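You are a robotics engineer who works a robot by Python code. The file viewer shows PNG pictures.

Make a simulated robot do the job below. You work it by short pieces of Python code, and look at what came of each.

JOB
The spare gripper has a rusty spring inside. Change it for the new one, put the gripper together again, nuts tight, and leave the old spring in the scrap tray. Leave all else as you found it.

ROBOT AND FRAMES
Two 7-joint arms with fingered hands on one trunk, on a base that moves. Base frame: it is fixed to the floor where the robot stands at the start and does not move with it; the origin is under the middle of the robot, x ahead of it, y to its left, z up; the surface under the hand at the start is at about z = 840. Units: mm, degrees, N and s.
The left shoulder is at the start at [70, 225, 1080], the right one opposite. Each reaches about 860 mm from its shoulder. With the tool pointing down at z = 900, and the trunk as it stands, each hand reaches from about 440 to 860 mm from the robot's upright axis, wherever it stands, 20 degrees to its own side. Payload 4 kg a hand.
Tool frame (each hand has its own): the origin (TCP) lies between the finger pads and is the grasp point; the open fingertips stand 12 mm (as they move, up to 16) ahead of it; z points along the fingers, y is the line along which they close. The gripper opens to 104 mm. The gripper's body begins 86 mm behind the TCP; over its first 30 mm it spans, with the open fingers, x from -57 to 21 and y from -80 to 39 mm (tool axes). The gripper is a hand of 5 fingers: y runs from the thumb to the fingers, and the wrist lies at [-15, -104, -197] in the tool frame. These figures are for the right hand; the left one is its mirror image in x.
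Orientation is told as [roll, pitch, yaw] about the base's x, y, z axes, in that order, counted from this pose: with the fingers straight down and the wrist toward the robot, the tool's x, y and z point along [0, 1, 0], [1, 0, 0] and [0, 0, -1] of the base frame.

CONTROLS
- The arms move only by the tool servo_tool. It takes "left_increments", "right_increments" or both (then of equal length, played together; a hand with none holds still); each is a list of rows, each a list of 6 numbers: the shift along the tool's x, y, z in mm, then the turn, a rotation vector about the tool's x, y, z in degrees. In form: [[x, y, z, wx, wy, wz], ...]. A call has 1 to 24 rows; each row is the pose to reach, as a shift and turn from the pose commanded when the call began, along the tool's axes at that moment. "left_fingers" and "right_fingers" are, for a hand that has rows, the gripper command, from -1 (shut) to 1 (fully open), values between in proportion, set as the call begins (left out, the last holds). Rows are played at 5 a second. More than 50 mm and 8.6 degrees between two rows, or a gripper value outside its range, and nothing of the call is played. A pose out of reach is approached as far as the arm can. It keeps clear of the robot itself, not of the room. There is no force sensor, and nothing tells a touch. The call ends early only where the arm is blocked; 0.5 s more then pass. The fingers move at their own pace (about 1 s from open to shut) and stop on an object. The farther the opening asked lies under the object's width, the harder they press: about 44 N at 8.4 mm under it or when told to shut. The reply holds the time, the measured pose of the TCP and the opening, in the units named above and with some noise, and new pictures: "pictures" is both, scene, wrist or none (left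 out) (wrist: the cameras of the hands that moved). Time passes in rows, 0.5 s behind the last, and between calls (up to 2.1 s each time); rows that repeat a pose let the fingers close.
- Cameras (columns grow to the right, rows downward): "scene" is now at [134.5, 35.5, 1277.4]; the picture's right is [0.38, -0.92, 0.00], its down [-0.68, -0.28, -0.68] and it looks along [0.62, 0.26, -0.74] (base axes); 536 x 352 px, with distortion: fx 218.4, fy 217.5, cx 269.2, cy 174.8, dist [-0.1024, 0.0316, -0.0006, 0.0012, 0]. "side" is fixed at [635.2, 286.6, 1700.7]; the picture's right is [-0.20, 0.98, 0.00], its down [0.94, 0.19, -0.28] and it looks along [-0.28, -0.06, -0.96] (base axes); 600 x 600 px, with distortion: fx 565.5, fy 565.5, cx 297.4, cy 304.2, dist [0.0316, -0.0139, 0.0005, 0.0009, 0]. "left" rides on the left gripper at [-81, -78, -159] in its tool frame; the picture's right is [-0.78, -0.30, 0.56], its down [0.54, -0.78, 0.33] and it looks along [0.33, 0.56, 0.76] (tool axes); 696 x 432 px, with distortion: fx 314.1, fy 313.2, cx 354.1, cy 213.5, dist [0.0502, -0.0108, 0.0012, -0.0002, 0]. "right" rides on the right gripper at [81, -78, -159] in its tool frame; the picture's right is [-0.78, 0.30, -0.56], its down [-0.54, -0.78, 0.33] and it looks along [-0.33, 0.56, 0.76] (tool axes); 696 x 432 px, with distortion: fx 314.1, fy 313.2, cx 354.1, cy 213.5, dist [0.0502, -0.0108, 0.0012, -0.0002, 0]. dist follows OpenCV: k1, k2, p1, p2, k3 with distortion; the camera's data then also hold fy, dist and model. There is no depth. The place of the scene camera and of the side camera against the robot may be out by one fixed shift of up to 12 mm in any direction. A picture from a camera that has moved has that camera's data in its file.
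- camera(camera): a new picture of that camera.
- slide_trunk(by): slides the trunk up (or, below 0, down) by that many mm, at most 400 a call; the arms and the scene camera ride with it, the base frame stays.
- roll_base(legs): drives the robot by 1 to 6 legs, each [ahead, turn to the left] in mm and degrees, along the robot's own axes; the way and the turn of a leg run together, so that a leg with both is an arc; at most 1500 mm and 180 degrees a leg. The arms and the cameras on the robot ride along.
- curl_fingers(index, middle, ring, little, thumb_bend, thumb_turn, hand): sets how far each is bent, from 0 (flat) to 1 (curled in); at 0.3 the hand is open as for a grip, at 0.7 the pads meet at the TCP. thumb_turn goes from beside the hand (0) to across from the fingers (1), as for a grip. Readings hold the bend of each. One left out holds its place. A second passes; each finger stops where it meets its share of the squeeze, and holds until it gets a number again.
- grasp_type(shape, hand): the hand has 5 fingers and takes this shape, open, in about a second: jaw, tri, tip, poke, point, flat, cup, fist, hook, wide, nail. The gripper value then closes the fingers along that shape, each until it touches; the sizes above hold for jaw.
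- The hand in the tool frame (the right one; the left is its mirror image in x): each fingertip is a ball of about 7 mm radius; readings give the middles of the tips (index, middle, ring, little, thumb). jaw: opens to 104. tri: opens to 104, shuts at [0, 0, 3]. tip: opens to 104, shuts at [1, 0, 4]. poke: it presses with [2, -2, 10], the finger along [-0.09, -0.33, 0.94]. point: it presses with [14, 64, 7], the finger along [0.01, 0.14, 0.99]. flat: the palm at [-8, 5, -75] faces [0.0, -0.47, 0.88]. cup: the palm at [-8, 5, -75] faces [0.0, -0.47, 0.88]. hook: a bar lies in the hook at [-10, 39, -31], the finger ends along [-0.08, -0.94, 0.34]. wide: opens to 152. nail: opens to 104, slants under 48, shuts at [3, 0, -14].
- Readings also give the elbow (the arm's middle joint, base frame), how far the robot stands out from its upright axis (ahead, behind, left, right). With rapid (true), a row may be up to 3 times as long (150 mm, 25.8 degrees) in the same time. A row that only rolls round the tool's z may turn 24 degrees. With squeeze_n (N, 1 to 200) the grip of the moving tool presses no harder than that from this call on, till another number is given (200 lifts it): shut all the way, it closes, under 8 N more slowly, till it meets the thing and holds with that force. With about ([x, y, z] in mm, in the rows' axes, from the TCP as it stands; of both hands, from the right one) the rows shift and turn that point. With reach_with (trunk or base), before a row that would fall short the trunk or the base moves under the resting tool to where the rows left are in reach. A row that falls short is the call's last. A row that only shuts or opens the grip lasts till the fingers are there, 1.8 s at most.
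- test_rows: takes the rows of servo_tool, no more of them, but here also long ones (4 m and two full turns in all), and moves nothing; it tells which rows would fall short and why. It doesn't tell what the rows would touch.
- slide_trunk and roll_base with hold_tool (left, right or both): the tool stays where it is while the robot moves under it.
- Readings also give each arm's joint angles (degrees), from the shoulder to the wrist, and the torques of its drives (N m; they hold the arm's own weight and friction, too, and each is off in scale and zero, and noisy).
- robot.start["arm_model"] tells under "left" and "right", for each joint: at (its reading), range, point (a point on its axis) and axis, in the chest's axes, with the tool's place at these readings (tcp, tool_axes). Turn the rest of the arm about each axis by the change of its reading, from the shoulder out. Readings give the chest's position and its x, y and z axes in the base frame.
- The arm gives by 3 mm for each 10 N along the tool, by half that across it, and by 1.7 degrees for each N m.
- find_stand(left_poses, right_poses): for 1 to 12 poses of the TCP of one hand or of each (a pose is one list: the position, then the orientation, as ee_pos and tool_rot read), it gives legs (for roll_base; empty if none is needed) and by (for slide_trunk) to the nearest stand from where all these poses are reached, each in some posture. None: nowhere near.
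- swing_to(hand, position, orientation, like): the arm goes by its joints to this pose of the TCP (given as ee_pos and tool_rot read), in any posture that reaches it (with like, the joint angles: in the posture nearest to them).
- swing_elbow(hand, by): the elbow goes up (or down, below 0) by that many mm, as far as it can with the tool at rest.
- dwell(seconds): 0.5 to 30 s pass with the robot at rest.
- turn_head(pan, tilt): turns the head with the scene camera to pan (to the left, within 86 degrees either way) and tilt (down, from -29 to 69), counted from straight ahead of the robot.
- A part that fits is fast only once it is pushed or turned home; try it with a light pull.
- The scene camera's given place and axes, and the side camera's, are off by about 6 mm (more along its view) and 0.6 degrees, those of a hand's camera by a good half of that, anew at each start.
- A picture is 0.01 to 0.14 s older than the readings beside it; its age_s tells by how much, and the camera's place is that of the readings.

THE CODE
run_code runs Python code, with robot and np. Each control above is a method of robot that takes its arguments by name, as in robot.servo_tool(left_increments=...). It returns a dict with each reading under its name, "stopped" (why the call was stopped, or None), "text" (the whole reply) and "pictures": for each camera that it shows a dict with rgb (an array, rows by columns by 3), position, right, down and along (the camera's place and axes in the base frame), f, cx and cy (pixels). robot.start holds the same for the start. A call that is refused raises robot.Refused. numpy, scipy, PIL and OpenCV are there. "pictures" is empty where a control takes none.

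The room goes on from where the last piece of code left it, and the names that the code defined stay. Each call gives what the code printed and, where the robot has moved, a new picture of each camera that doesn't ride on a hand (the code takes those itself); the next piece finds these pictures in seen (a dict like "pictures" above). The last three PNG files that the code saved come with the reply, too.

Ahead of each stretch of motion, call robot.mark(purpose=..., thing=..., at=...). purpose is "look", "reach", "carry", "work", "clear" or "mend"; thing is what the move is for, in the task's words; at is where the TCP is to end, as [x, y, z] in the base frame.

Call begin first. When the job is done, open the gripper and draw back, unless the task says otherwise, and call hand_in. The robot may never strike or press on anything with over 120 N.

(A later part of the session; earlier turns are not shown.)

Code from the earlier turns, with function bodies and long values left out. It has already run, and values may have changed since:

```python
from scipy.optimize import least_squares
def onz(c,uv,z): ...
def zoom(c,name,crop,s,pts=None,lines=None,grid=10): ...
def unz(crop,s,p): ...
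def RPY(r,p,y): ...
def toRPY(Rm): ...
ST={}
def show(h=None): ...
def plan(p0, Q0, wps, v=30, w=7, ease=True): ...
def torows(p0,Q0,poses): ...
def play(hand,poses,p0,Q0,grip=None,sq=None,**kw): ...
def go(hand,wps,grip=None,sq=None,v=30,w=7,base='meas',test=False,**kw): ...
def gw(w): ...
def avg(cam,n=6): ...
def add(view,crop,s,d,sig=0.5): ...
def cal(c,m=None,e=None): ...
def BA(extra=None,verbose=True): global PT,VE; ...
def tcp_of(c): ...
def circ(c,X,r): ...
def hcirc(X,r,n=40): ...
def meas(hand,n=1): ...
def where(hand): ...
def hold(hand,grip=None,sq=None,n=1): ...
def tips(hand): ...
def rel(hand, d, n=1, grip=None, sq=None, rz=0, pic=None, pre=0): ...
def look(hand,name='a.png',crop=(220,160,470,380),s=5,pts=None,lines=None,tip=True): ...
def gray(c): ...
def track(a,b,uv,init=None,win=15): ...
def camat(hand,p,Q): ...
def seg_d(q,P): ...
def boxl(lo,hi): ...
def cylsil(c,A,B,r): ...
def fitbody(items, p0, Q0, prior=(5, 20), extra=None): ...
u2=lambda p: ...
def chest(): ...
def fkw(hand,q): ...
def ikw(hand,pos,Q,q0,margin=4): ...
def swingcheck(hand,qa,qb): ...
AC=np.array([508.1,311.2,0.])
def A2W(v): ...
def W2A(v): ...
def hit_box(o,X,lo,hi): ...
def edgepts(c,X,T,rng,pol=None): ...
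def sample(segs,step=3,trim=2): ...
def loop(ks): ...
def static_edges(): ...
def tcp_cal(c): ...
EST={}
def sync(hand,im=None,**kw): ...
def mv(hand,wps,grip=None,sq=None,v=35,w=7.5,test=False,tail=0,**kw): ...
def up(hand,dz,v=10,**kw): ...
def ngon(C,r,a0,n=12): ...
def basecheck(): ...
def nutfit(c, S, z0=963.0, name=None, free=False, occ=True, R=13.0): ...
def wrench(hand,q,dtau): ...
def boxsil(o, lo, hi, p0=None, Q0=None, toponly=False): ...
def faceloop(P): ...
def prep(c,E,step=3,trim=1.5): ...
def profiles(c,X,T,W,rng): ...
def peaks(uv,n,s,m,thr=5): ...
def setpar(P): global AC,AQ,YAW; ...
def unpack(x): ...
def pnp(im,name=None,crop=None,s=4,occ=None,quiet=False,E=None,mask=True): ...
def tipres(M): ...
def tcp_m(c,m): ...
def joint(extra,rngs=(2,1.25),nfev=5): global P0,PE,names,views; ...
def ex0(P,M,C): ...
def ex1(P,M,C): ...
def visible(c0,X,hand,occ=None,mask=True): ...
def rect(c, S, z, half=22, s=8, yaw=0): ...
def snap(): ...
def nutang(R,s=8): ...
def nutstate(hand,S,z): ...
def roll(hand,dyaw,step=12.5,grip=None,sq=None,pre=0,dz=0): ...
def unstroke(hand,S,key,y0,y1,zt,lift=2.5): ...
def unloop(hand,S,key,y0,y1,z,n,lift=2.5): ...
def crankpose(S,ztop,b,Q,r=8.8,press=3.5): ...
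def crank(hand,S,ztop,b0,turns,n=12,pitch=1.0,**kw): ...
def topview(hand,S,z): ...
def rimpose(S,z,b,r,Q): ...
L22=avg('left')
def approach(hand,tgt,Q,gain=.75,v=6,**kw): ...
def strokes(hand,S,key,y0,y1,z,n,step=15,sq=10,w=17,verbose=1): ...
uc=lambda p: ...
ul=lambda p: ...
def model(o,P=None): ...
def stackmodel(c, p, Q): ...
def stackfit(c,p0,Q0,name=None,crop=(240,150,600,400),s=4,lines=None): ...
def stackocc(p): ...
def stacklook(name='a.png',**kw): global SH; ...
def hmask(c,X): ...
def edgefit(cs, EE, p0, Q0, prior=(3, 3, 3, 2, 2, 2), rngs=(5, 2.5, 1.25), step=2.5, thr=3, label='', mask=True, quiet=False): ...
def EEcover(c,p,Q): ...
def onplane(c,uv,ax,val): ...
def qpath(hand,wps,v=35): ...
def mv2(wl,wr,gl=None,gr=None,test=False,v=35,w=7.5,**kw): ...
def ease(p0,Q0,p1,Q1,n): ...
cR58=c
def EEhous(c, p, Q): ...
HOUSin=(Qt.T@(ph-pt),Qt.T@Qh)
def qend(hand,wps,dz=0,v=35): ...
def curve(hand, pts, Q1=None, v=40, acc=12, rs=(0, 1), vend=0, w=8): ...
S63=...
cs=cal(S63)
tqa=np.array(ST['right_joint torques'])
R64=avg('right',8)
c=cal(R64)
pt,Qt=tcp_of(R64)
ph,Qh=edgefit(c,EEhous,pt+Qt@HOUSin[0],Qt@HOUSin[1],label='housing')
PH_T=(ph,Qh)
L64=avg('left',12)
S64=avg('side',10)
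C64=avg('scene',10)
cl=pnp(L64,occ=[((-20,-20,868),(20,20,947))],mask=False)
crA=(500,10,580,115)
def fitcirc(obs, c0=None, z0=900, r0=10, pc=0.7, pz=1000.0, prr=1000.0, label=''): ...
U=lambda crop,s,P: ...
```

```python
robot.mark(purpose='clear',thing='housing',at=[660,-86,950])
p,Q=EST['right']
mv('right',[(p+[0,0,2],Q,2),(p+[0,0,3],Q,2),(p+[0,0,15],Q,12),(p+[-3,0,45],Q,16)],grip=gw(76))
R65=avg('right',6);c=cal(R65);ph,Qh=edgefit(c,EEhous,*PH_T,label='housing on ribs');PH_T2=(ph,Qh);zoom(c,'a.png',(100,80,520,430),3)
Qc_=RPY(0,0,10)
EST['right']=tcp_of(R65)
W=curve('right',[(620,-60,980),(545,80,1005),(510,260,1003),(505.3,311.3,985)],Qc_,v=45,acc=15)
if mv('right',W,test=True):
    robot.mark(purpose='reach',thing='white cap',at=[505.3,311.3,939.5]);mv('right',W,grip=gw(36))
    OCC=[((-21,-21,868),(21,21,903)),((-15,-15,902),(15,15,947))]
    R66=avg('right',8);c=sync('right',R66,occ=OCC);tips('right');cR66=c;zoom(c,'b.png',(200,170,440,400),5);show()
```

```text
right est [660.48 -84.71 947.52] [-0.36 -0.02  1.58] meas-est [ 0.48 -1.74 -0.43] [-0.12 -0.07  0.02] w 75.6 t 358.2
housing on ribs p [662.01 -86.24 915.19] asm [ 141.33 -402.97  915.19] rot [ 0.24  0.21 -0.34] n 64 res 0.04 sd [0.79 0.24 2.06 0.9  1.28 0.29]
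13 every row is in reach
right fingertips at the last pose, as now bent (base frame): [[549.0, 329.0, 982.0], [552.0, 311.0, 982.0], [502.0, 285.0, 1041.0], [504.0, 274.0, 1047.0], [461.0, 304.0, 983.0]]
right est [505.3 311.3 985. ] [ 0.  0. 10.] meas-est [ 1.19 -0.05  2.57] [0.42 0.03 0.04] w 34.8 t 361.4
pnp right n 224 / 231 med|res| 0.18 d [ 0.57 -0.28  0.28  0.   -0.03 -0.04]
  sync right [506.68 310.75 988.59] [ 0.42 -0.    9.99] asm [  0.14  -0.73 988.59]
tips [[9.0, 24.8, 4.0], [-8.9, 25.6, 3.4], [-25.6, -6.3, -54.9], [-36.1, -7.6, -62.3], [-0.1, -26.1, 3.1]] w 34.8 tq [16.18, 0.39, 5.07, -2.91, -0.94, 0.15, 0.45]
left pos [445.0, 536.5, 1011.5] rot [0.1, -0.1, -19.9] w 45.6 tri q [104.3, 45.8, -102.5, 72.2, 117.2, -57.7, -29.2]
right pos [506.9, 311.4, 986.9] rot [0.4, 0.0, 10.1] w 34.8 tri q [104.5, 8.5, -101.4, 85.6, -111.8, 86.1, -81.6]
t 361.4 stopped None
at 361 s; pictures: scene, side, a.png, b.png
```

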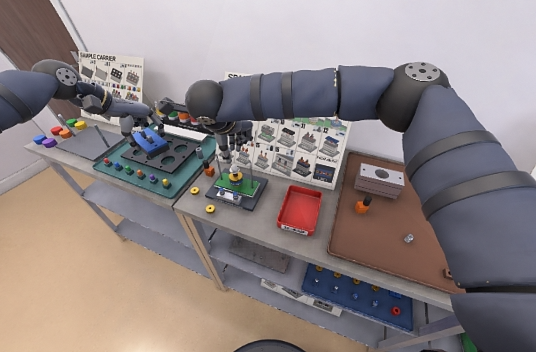

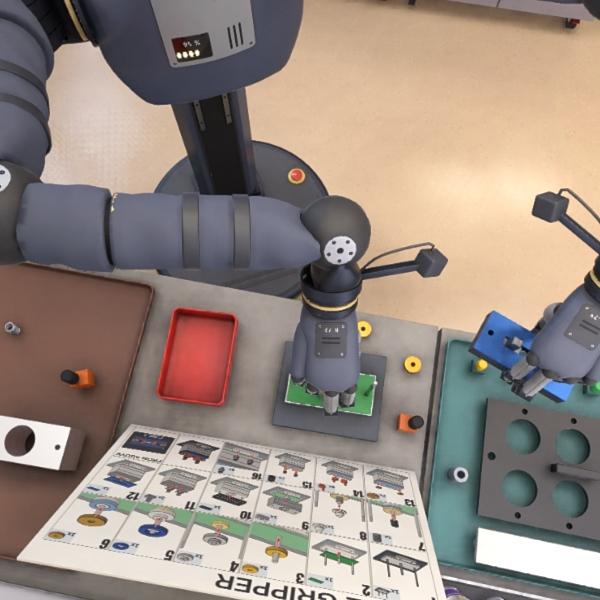

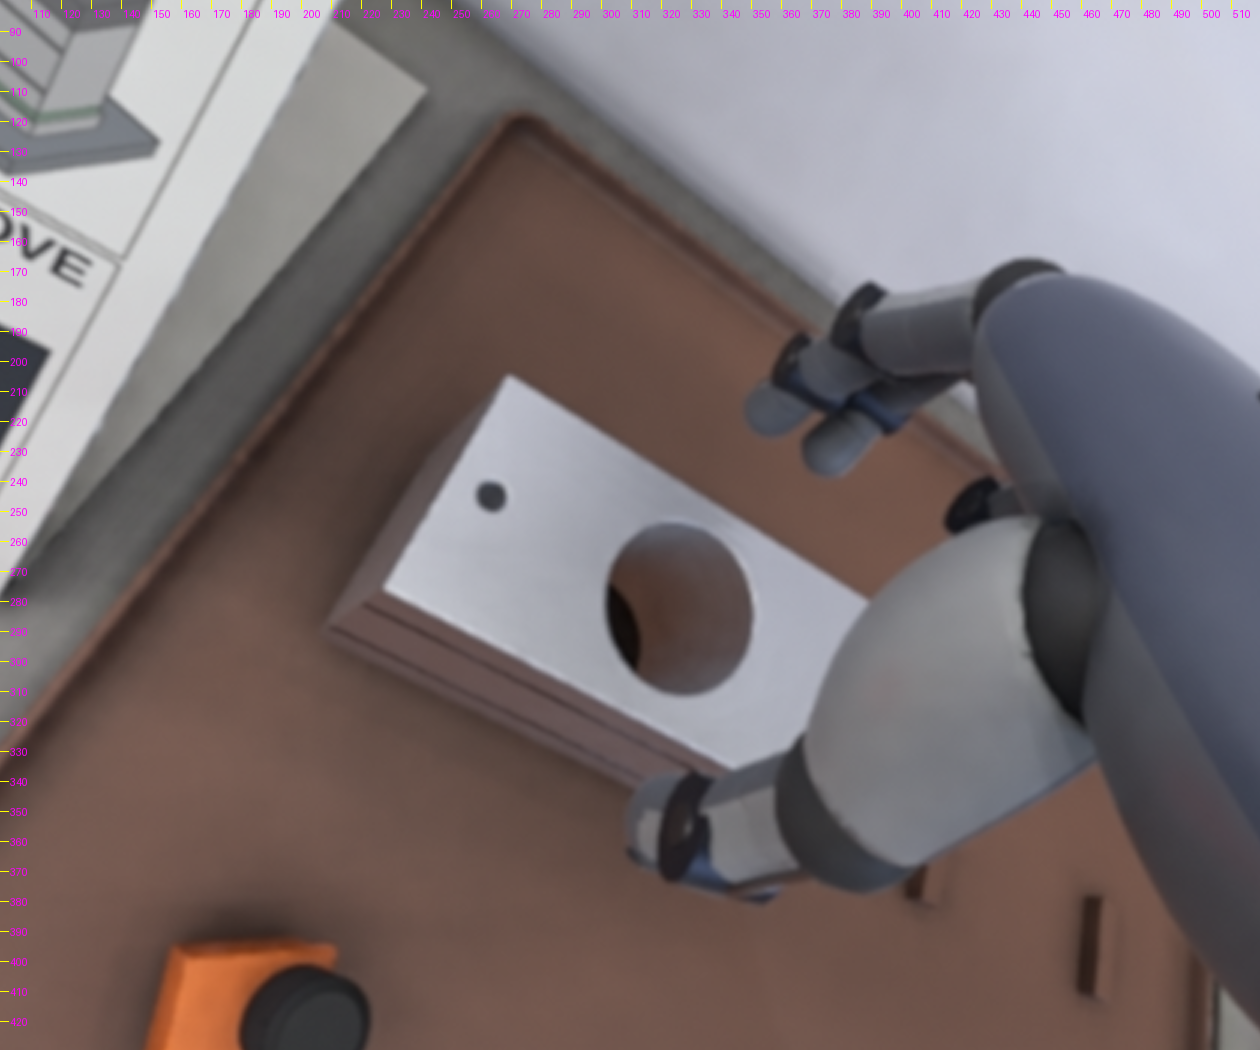

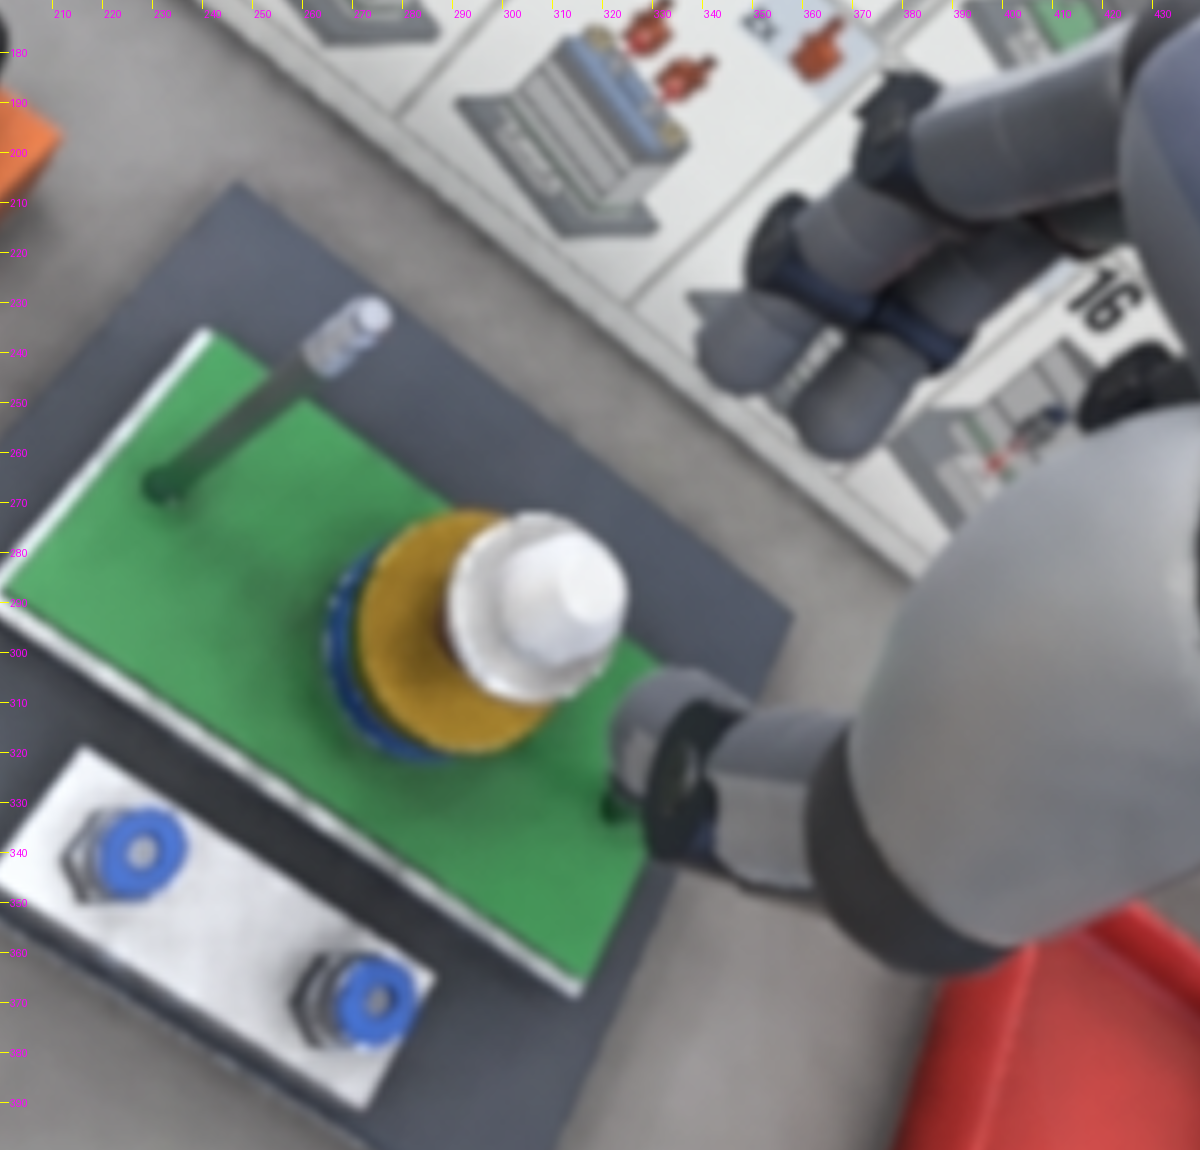

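```python
T=np.array([505.4,311.2,939.8])
approach('right',T+[0,0,11],Qc_,v=13,grip=gw(30))
c=sync('right',occ=OCC)
approach('right',T,Qc_,v=5)
R67=avg('right',8);c=sync('right',R67,occ=OCC);tips('right');cR67=c
def capl(p,Q=np.eye(3)):
    # p: middle of the cap's underside
    return [p+hcirc((0,0,z),r)@Q.T for z,r in((0,14),(3.6,14),(3.6,9),(14,9),(21.5,5))]
def tipl(c,hand):
    p,Q=tcp_cal(c);return [circ(c,p+Q@np.array(ST[hand+'_fingertips'][i]),7) for i in(0,1,4)]
zoom(c,'a.png',(280,200,410,350),8,lines=capl(A2W((0,0,924)))+tipl(c,'right'))
L67=avg('left',8);cl=pnp(L67,occ=OCC,mask=False);p,Q=EST['right'];zoom(cl,'b.png',(480,0,600,115),9,lines=[circ(cl,p+Q@np.array(ST['right_fingertips'][i]),7) for i in(0,1,4)])
```

```text
right est [505.72 311.09 950.8 ] [ 0.  0. 10.] meas-est [-1.42  0.61 -2.7 ] [-0.2  -0.1   0.19] w 27.6 t 362.5
pnp right n 186 / 215 med|res| 0.16 d [-0.14  1.73  1.27  0.03 -0.02 -0.03]
  sync right [504.19 312.04 949.49] [-0.18 -0.13 10.16] asm [ -2.31   0.65 949.49]
right est [505.1  311.41 939.8 ] [-0.  0. 10.] meas-est [ 0.43 -0.63 -1.79] [ 0.01  0.1  -0.19] w 27.7 t 363.4
pnp right n 178 / 210 med|res| 0.16 d [ 0.49  0.84  1.09  0.02 -0.04 -0.04]
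  sync right [505.78 311.11 939.27] [0.03 0.05 9.76] asm [ -0.74  -0.34 939.27]
tips [[9.0, 22.4, 3.4], [-9.4, 22.2, 3.5], [-25.6, -6.3, -54.9], [-36.1, -7.6, -62.3], [0.8, -22.9, 3.0]] w 27.7 tq [16.47, -0.79, 5.62, -2.49, -0.91, 0.13, 0.43]
pnp left n 177 / 224 med|res| 0.13 d [ 0.54 -0.5  -0.62 -0.02  0.02  0.02]
at 363 s; pictures: scene, side, a.png, b.png
```

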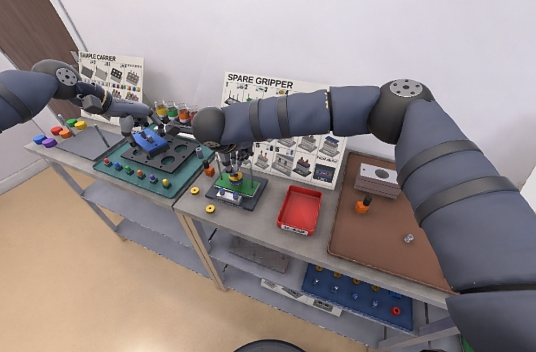

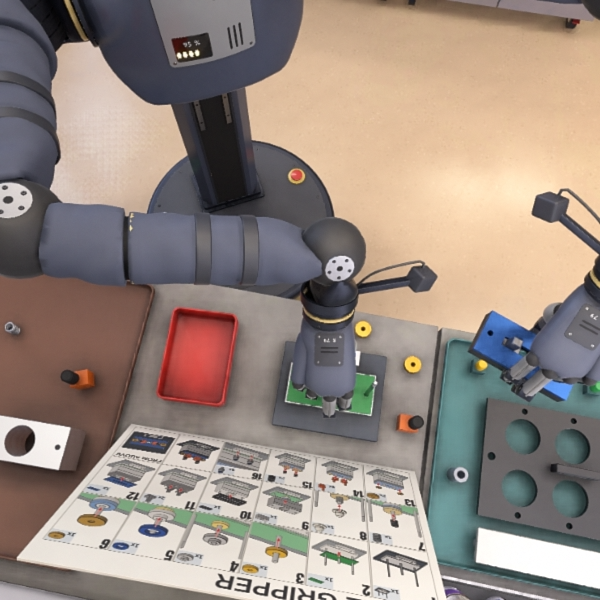

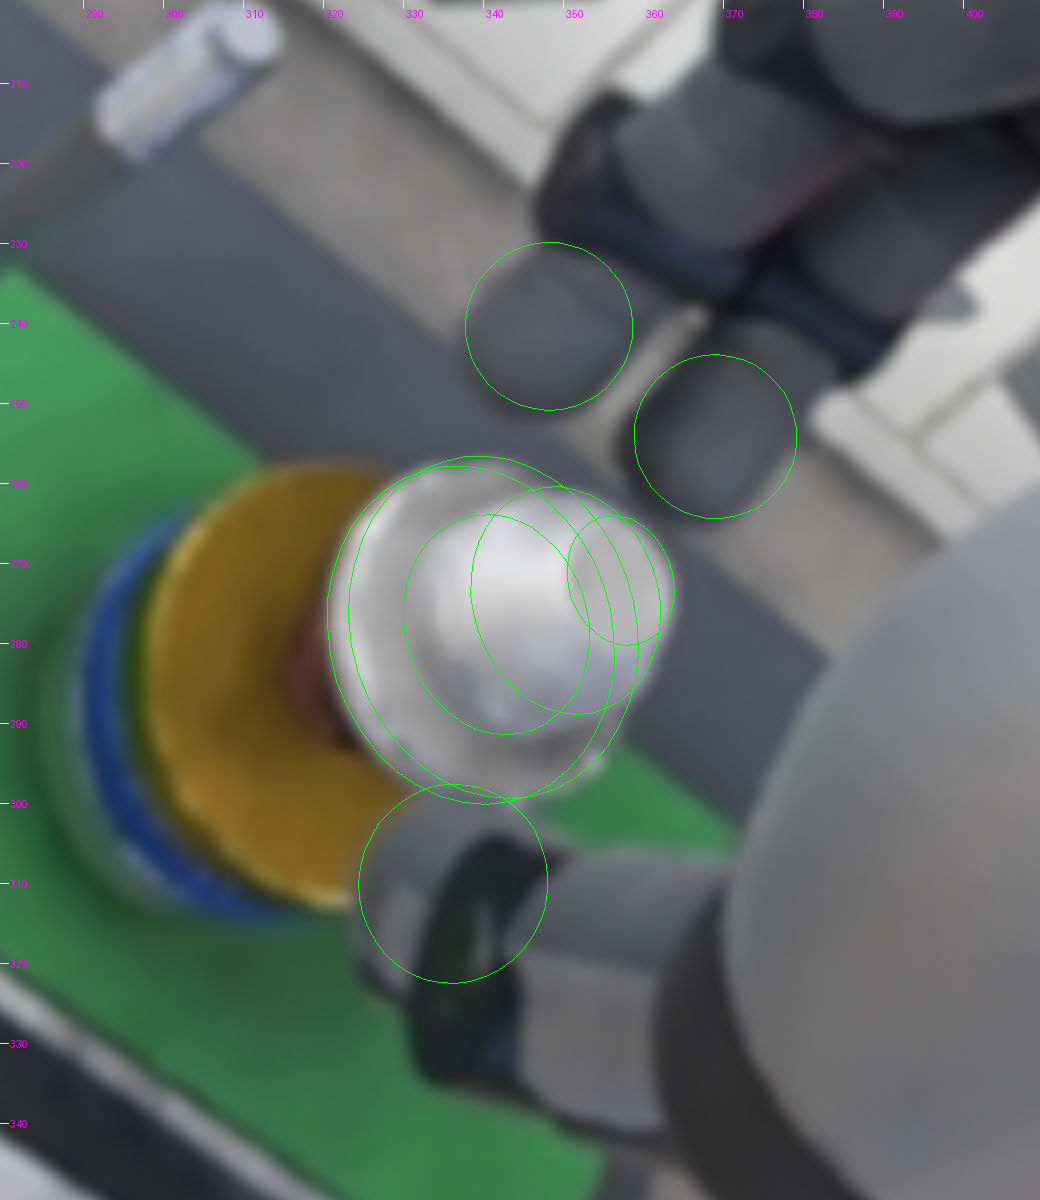

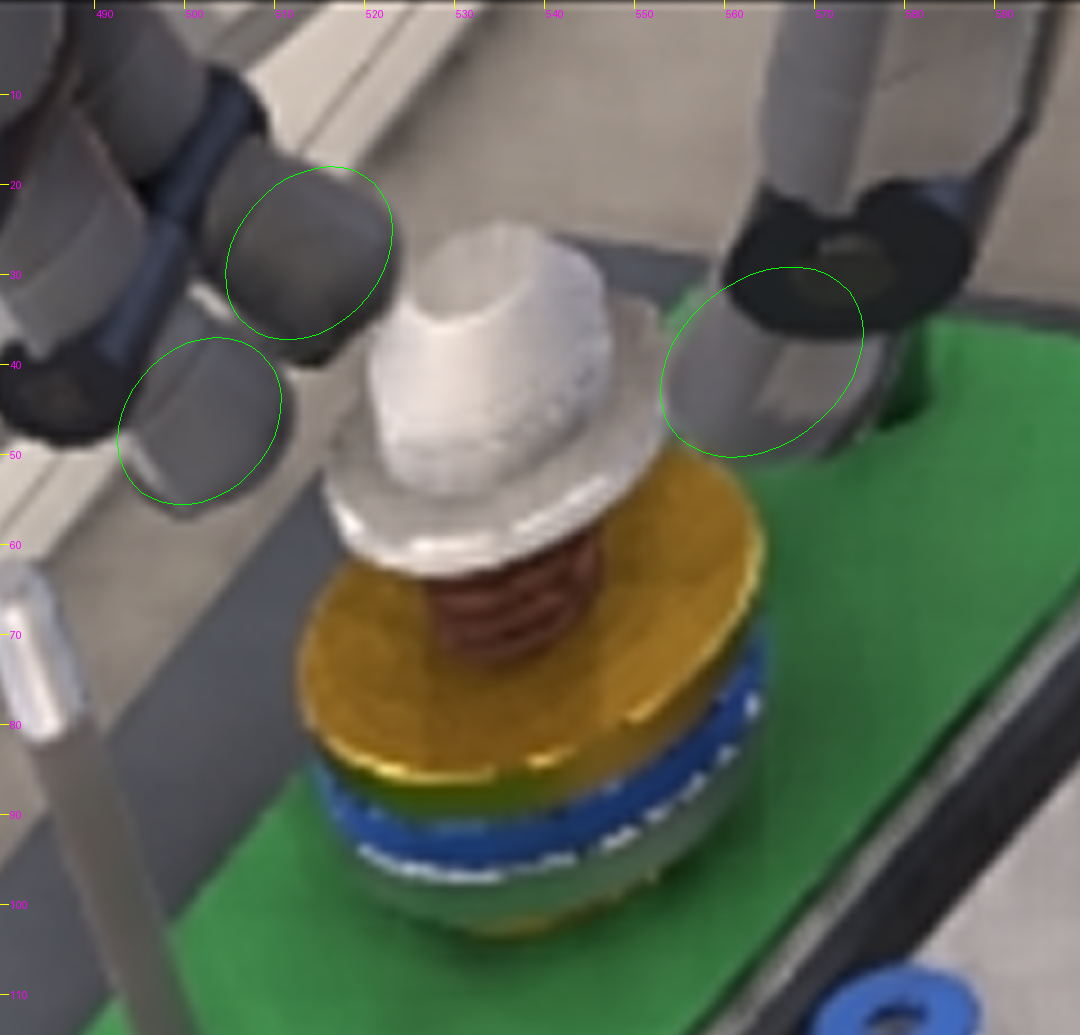

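```python
p,Q=EST['right']
mv('right',[(p+[0,.2,.8],Q,1)],grip=gw(7),tail=2)
R68=avg('right',8);c=sync('right',R68,occ=OCC);tips('right');cR68=c;P_cap0=EST['right']
zoom(c,'a.png',(280,200,410,350),8,lines=capl(A2W((0,0,924))))
robot.mark(purpose='carry',thing='white cap',at=[505,195,859])
up('right',15,3.8)
R69=avg('right',8);c=sync('right',R69,occ=OCC);tips('right');cR69=c
zoom(c,'b.png',(280,200,410,350),8,lines=capl(A2W((0,0,924))+EST['right'][0]-P_cap0[0]))
L69=avg('left',8);cl=pnp(L69,occ=OCC,mask=False);zoom(cl,'c.png',(480,0,600,115),9)
```

```text
right est [505.78 311.31 940.07] [0.03 0.05 9.76] meas-est [ 1.42  0.73 -0.15] [-0.05 -0.07 -0.  ] w 10.8 t 365.1
pnp right n 182 / 214 med|res| 0.13 d [-0.54 -0.03  0.54  0.   -0.01 -0.02]
  sync right [506.26 311.64 940.18] [-0.02 -0.02  9.75] asm [ -0.25   0.17 940.18]
tips [[9.3, 12.4, 4.2], [-9.4, 16.7, 4.3], [-25.7, -7.3, -63.1], [-35.3, -7.3, -68.4], [-1.2, -11.6, 1.9]] w 10.8 tq [16.02, -1.32, 5.55, -1.9, -0.39, 0.03, 0.41]
right est [506.26 311.64 955.18] [-0.02 -0.02  9.75] meas-est [-1.11  0.62 -1.75] [-0.01  0.14  0.15] w 10.1 t 366.4
pnp right n 187 / 218 med|res| 0.16 d [ 0.22 -0.93  1.11 -0.01 -0.03 -0.03]
  sync right [505.67 311.41 954.53] [-0.04  0.09  9.87] asm [ -0.85  -0.04 954.53]
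tips [[8.8, 10.9, 4.1], [-9.0, 11.1, 3.5], [-25.1, -4.5, -66.0], [-37.0, -5.6, -71.2], [0.1, -13.0, 2.9]] w 10.1 tq [17.23, 0.08, 5.81, -2.9, -0.94, 0.18, 0.53]
pnp left n 180 / 224 med|res| 0.11 d [ 0.56 -0.58 -0.66 -0.01  0.02  0.02]
at 366 s; pictures: scene, side, a.png, b.png, c.png
```

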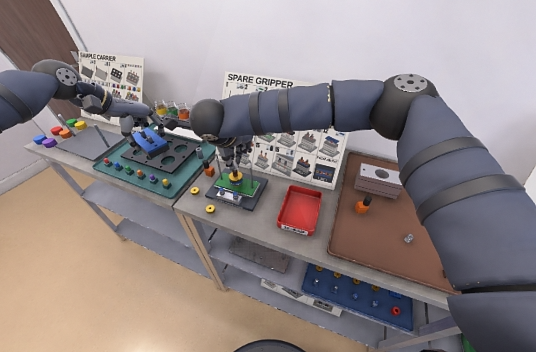

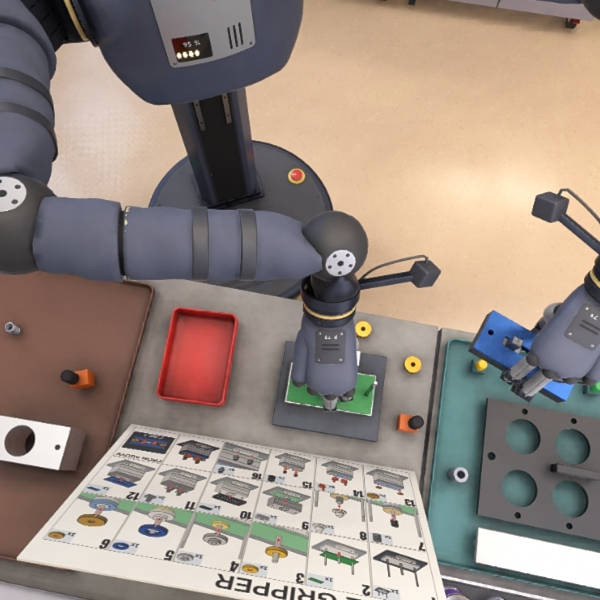

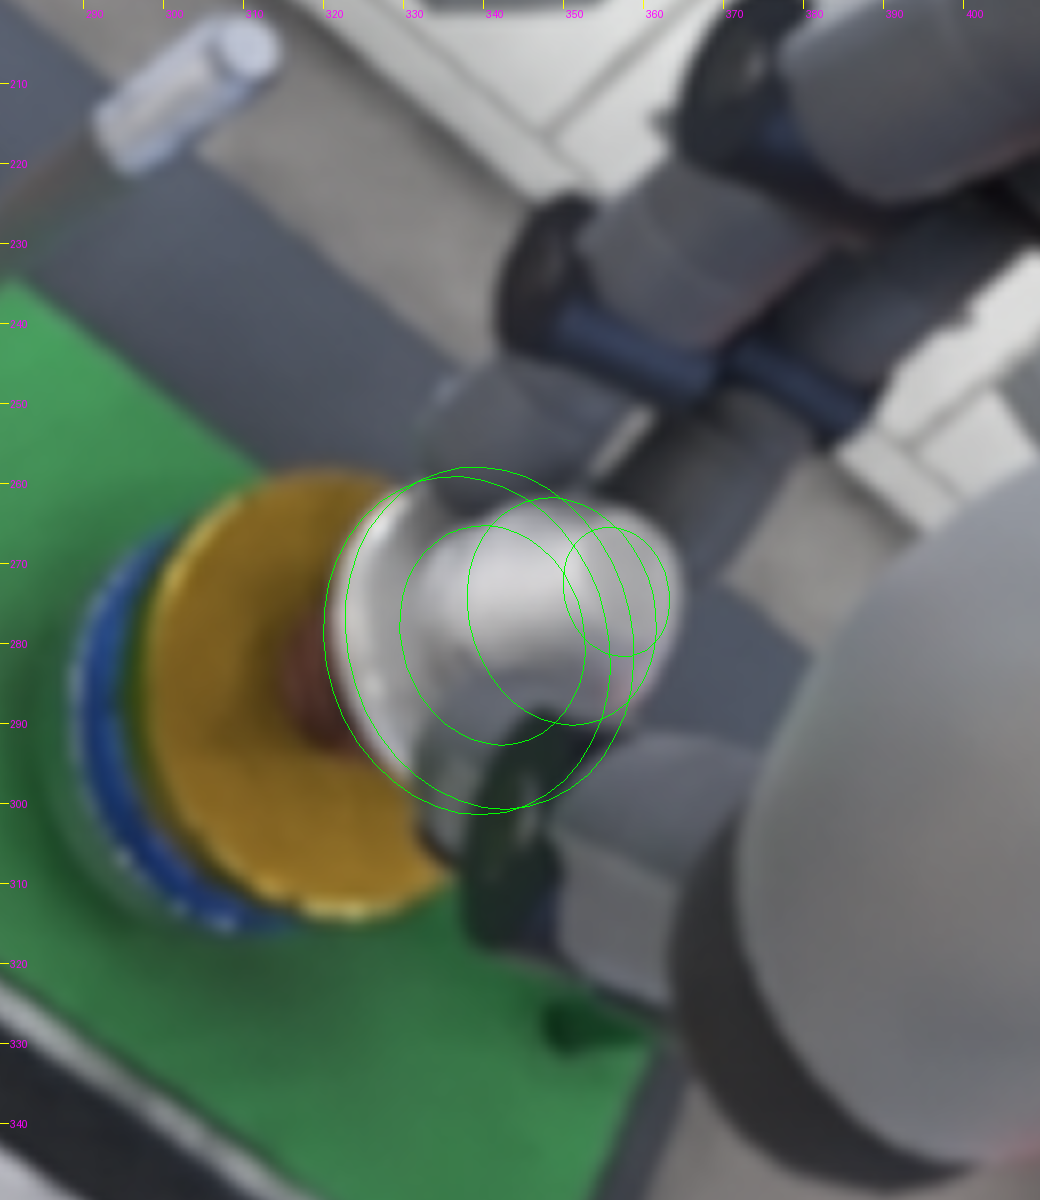

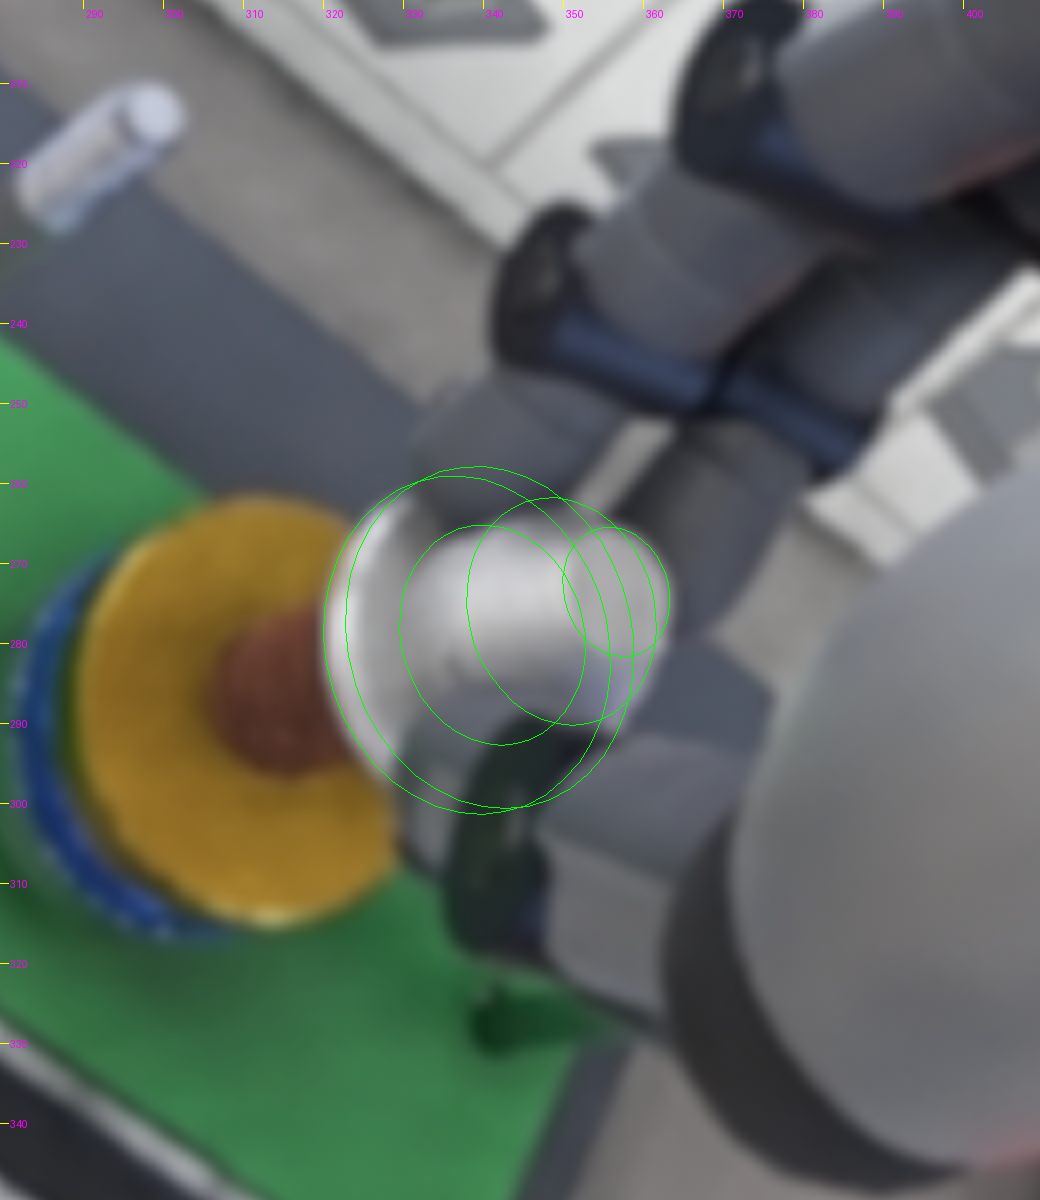

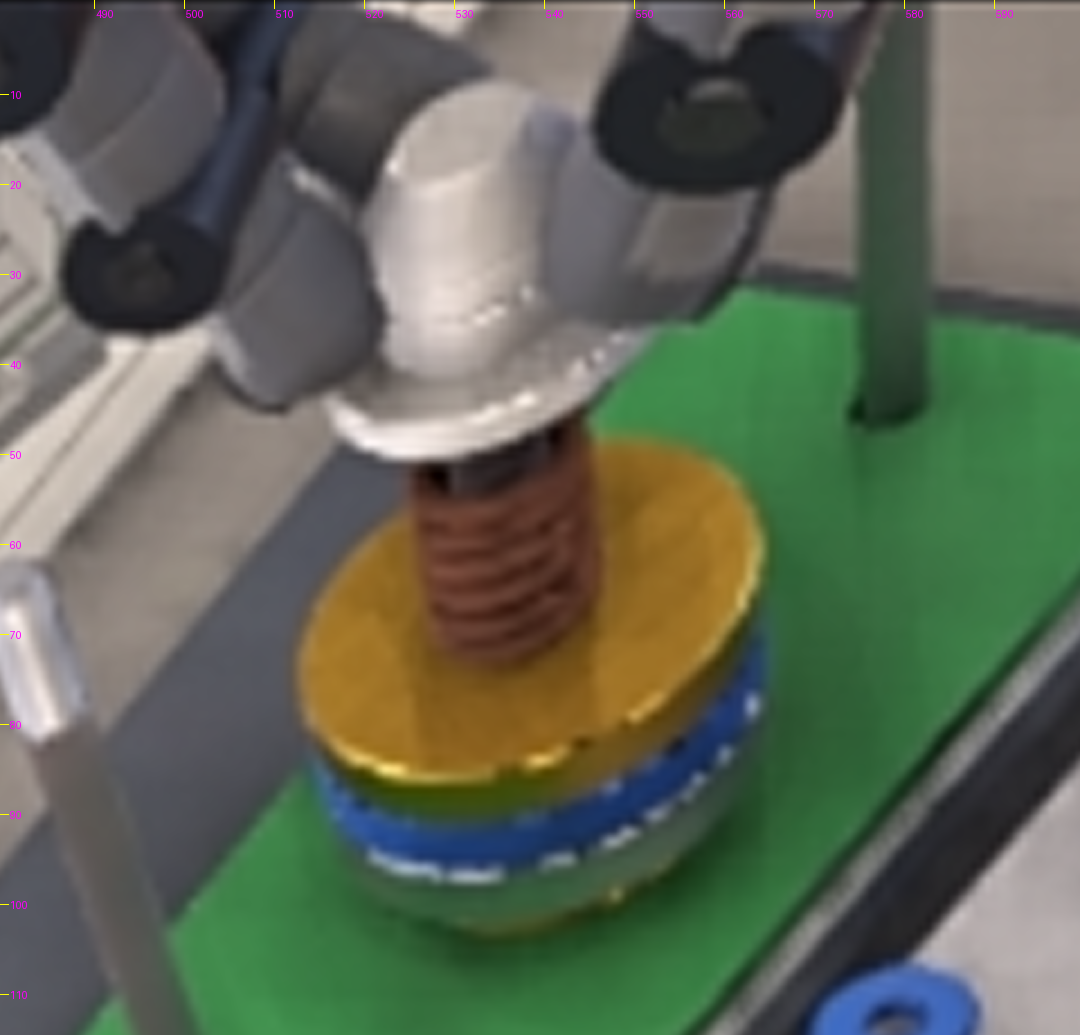

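```python
pt,Qt=EST['right'];CAPin=Qt.T@(A2W((0,0,924))+EST['right'][0]-P_cap0[0]-pt);print(CAPin)
W=curve('right',[(505.7,309,985),(505,285,1000),(505,228,997),(505,200,960),(505,196,915),(505,196,876)],Qc_,v=28,acc=10)
print([w[0].round().tolist() for w in W])
mv('right',W)
R70=avg('right',8);c=sync('right',R70,occ=OCC);tips('right')
zoom(c,'a.png',(150,120,450,400),4,lines=capl(EST['right'][0]+EST['right'][1]@CAPin))
L70=avg('left',12);cl=pnp(L70,occ=OCC,mask=False);cL70=cl;zoom(cl,'b.png',crA,12)
```

```text
[-0.19  0.25 16.18]
[[506.0, 311.0, 964.0], [506.0, 309.0, 982.0], [505.0, 291.0, 999.0], [505.0, 265.0, 1000.0], [505.0, 239.0, 998.0], [505.0, 215.0, 989.0], [505.0, 202.0, 967.0], [505.0, 197.0, 941.0], [505.0, 196.0, 915.0], [505.0, 196.0, 896.0], [505.0, 196.0, 883.0], [505.0, 196.0, 876.0]]
right est [505. 196. 876.] [-0.  0. 10.] meas-est [-1.1   0.13  0.46] [-0.06  0.19 -0.19] w 10.0 t 369.1
pnp right n 185 / 263 med|res| 0.09 d [ 1.34  0.17  0.4   0.04 -0.01 -0.03]
  sync right [504.15 196.27 877.58] [-0.02  0.17  9.78] asm [  -6.44 -115.05  877.58]
tips [[8.4, 9.6, 3.8], [-9.0, 11.2, 3.8], [-25.1, -4.5, -66.0], [-37.0, -5.6, -71.2], [-0.8, -13.1, 1.8]] w 10.0 tq [15.54, -1.54, 5.3, -2.11, -0.89, 0.37, 0.52]
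pnp left n 179 / 224 med|res| 0.11 d [ 0.45 -0.54 -0.66 -0.01  0.03  0.02]
at 369 s; pictures: scene, side, a.png, b.png
```

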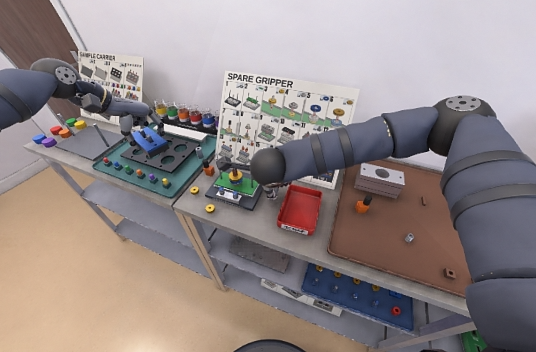

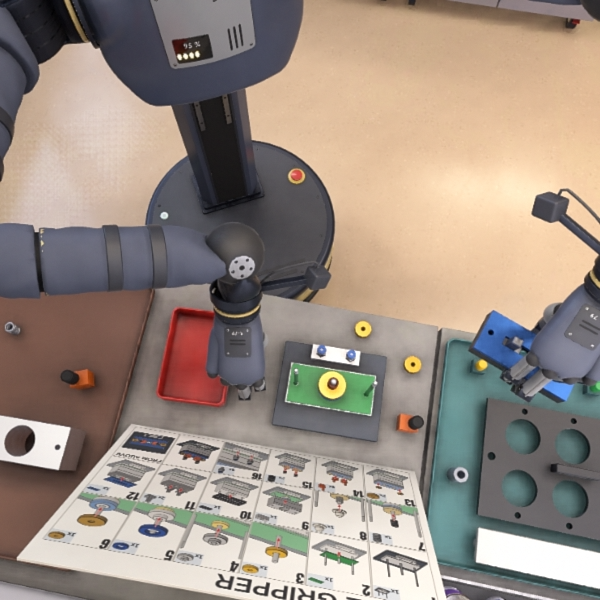

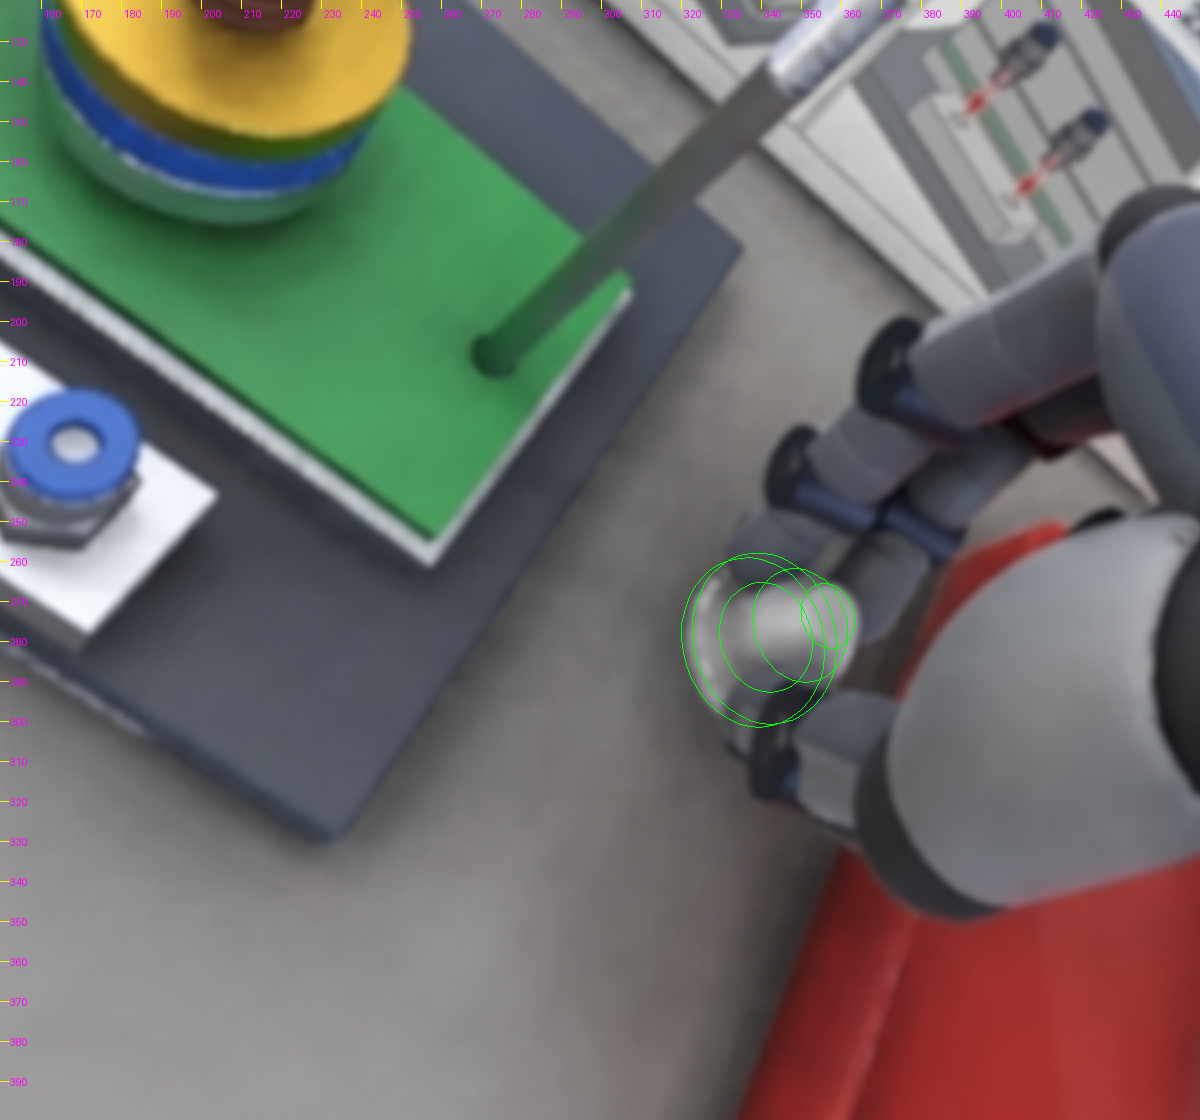

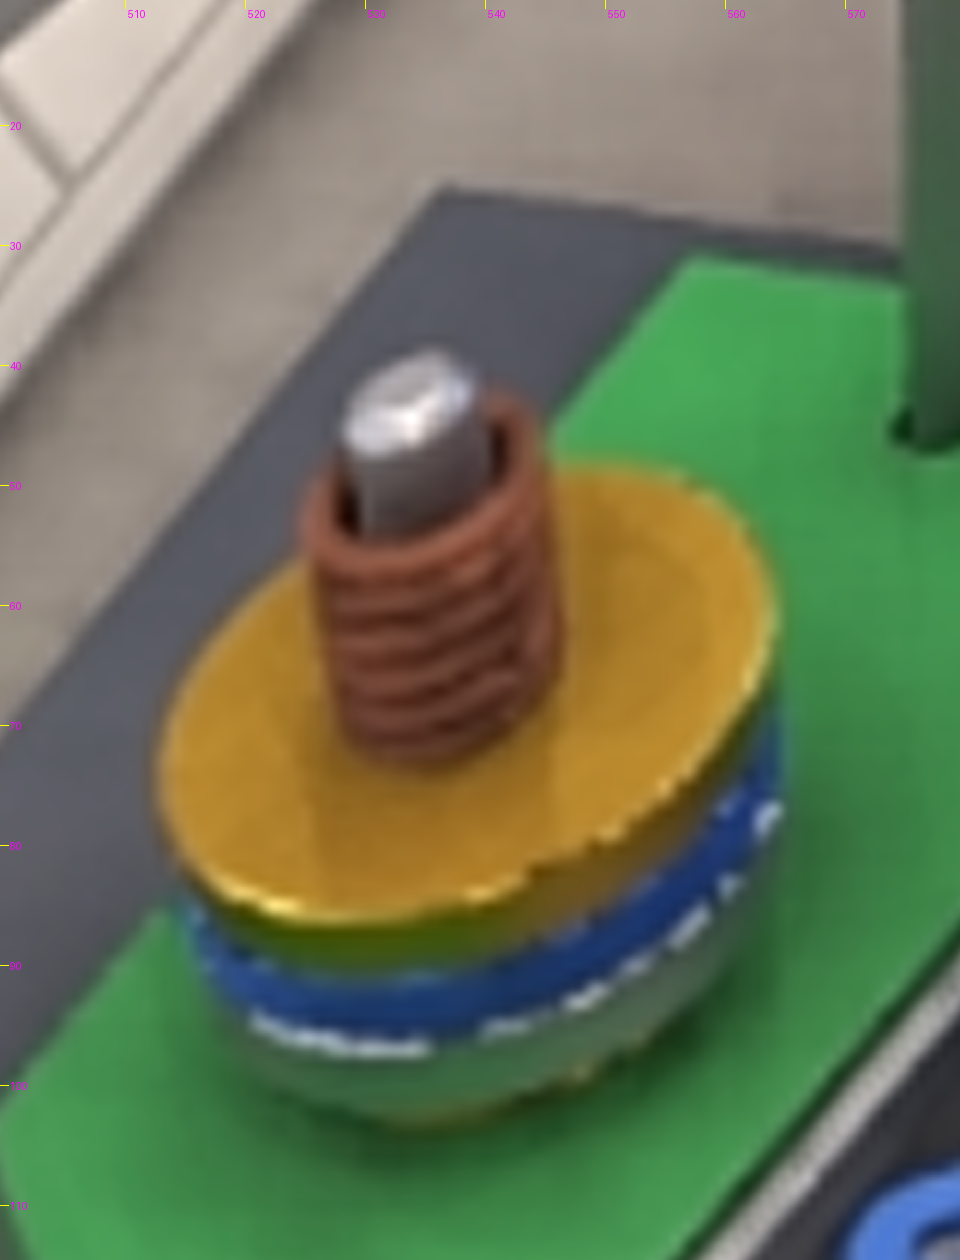

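```python
p,Q=EST['right']
mv('right',[(p+[0,0,-13],Q,6.5),(p+[0,0,-19],Q,3)])
R71=avg('right',6);c=sync('right',R71,occ=OCC);tips('right');P_capT=EST['right']
zoom(c,'a.png',(280,200,410,350),8,lines=capl(EST['right'][0]+EST['right'][1]@CAPin))
fitcirc([(cL70,U(crA,12,[(303,525),(330,470),(500,395),(545,430),(380,575),(480,545)]))],z0=923,r0=7.5,pc=.5,prr=.2,label='spring top')
fitcirc([(cL70,U(crA,12,[(343,420),(370,375),(430,350),(475,380),(440,440),(380,455)]))],z0=931,r0=4,pc=.3,prr=.3,label='shaft top');
```

```text
right est [504.15 196.27 858.58] [-0.02  0.17  9.78] meas-est [ 0.47  0.32 -1.57] [-0.07 -0.17  0.11] w 10.5 t 370.4
pnp right n 157 / 244 med|res| 0.14 d [ 1.08 -0.06  1.34  0.06  0.01 -0.05]
  sync right [505.33 196.6  858.06] [-0.03  0.    9.84] asm [  -5.25 -114.76  858.06]
tips [[8.4, 9.6, 3.8], [-9.0, 11.2, 3.8], [-25.1, -4.5, -66.0], [-37.0, -5.6, -71.2], [-1.3, -13.4, 2.9]] w 10.5 tq [15.3, -1.22, 5.53, -1.19, -0.84, 0.4, 0.44]
spring top c [506.37 311.31 922.8 ] asm [-0.15 -0.16] r 7.38 res [ 0.1 -0.2  0.1 -0.1 -0.2  0. ]
shaft top c [506.51 311.48 930.75] asm [-0.  0.] r 4.12 res [-0.2  0.2  0.1 -0.3  0.3 -0.1]
at 370 s; pictures: scene, side, a.png
```

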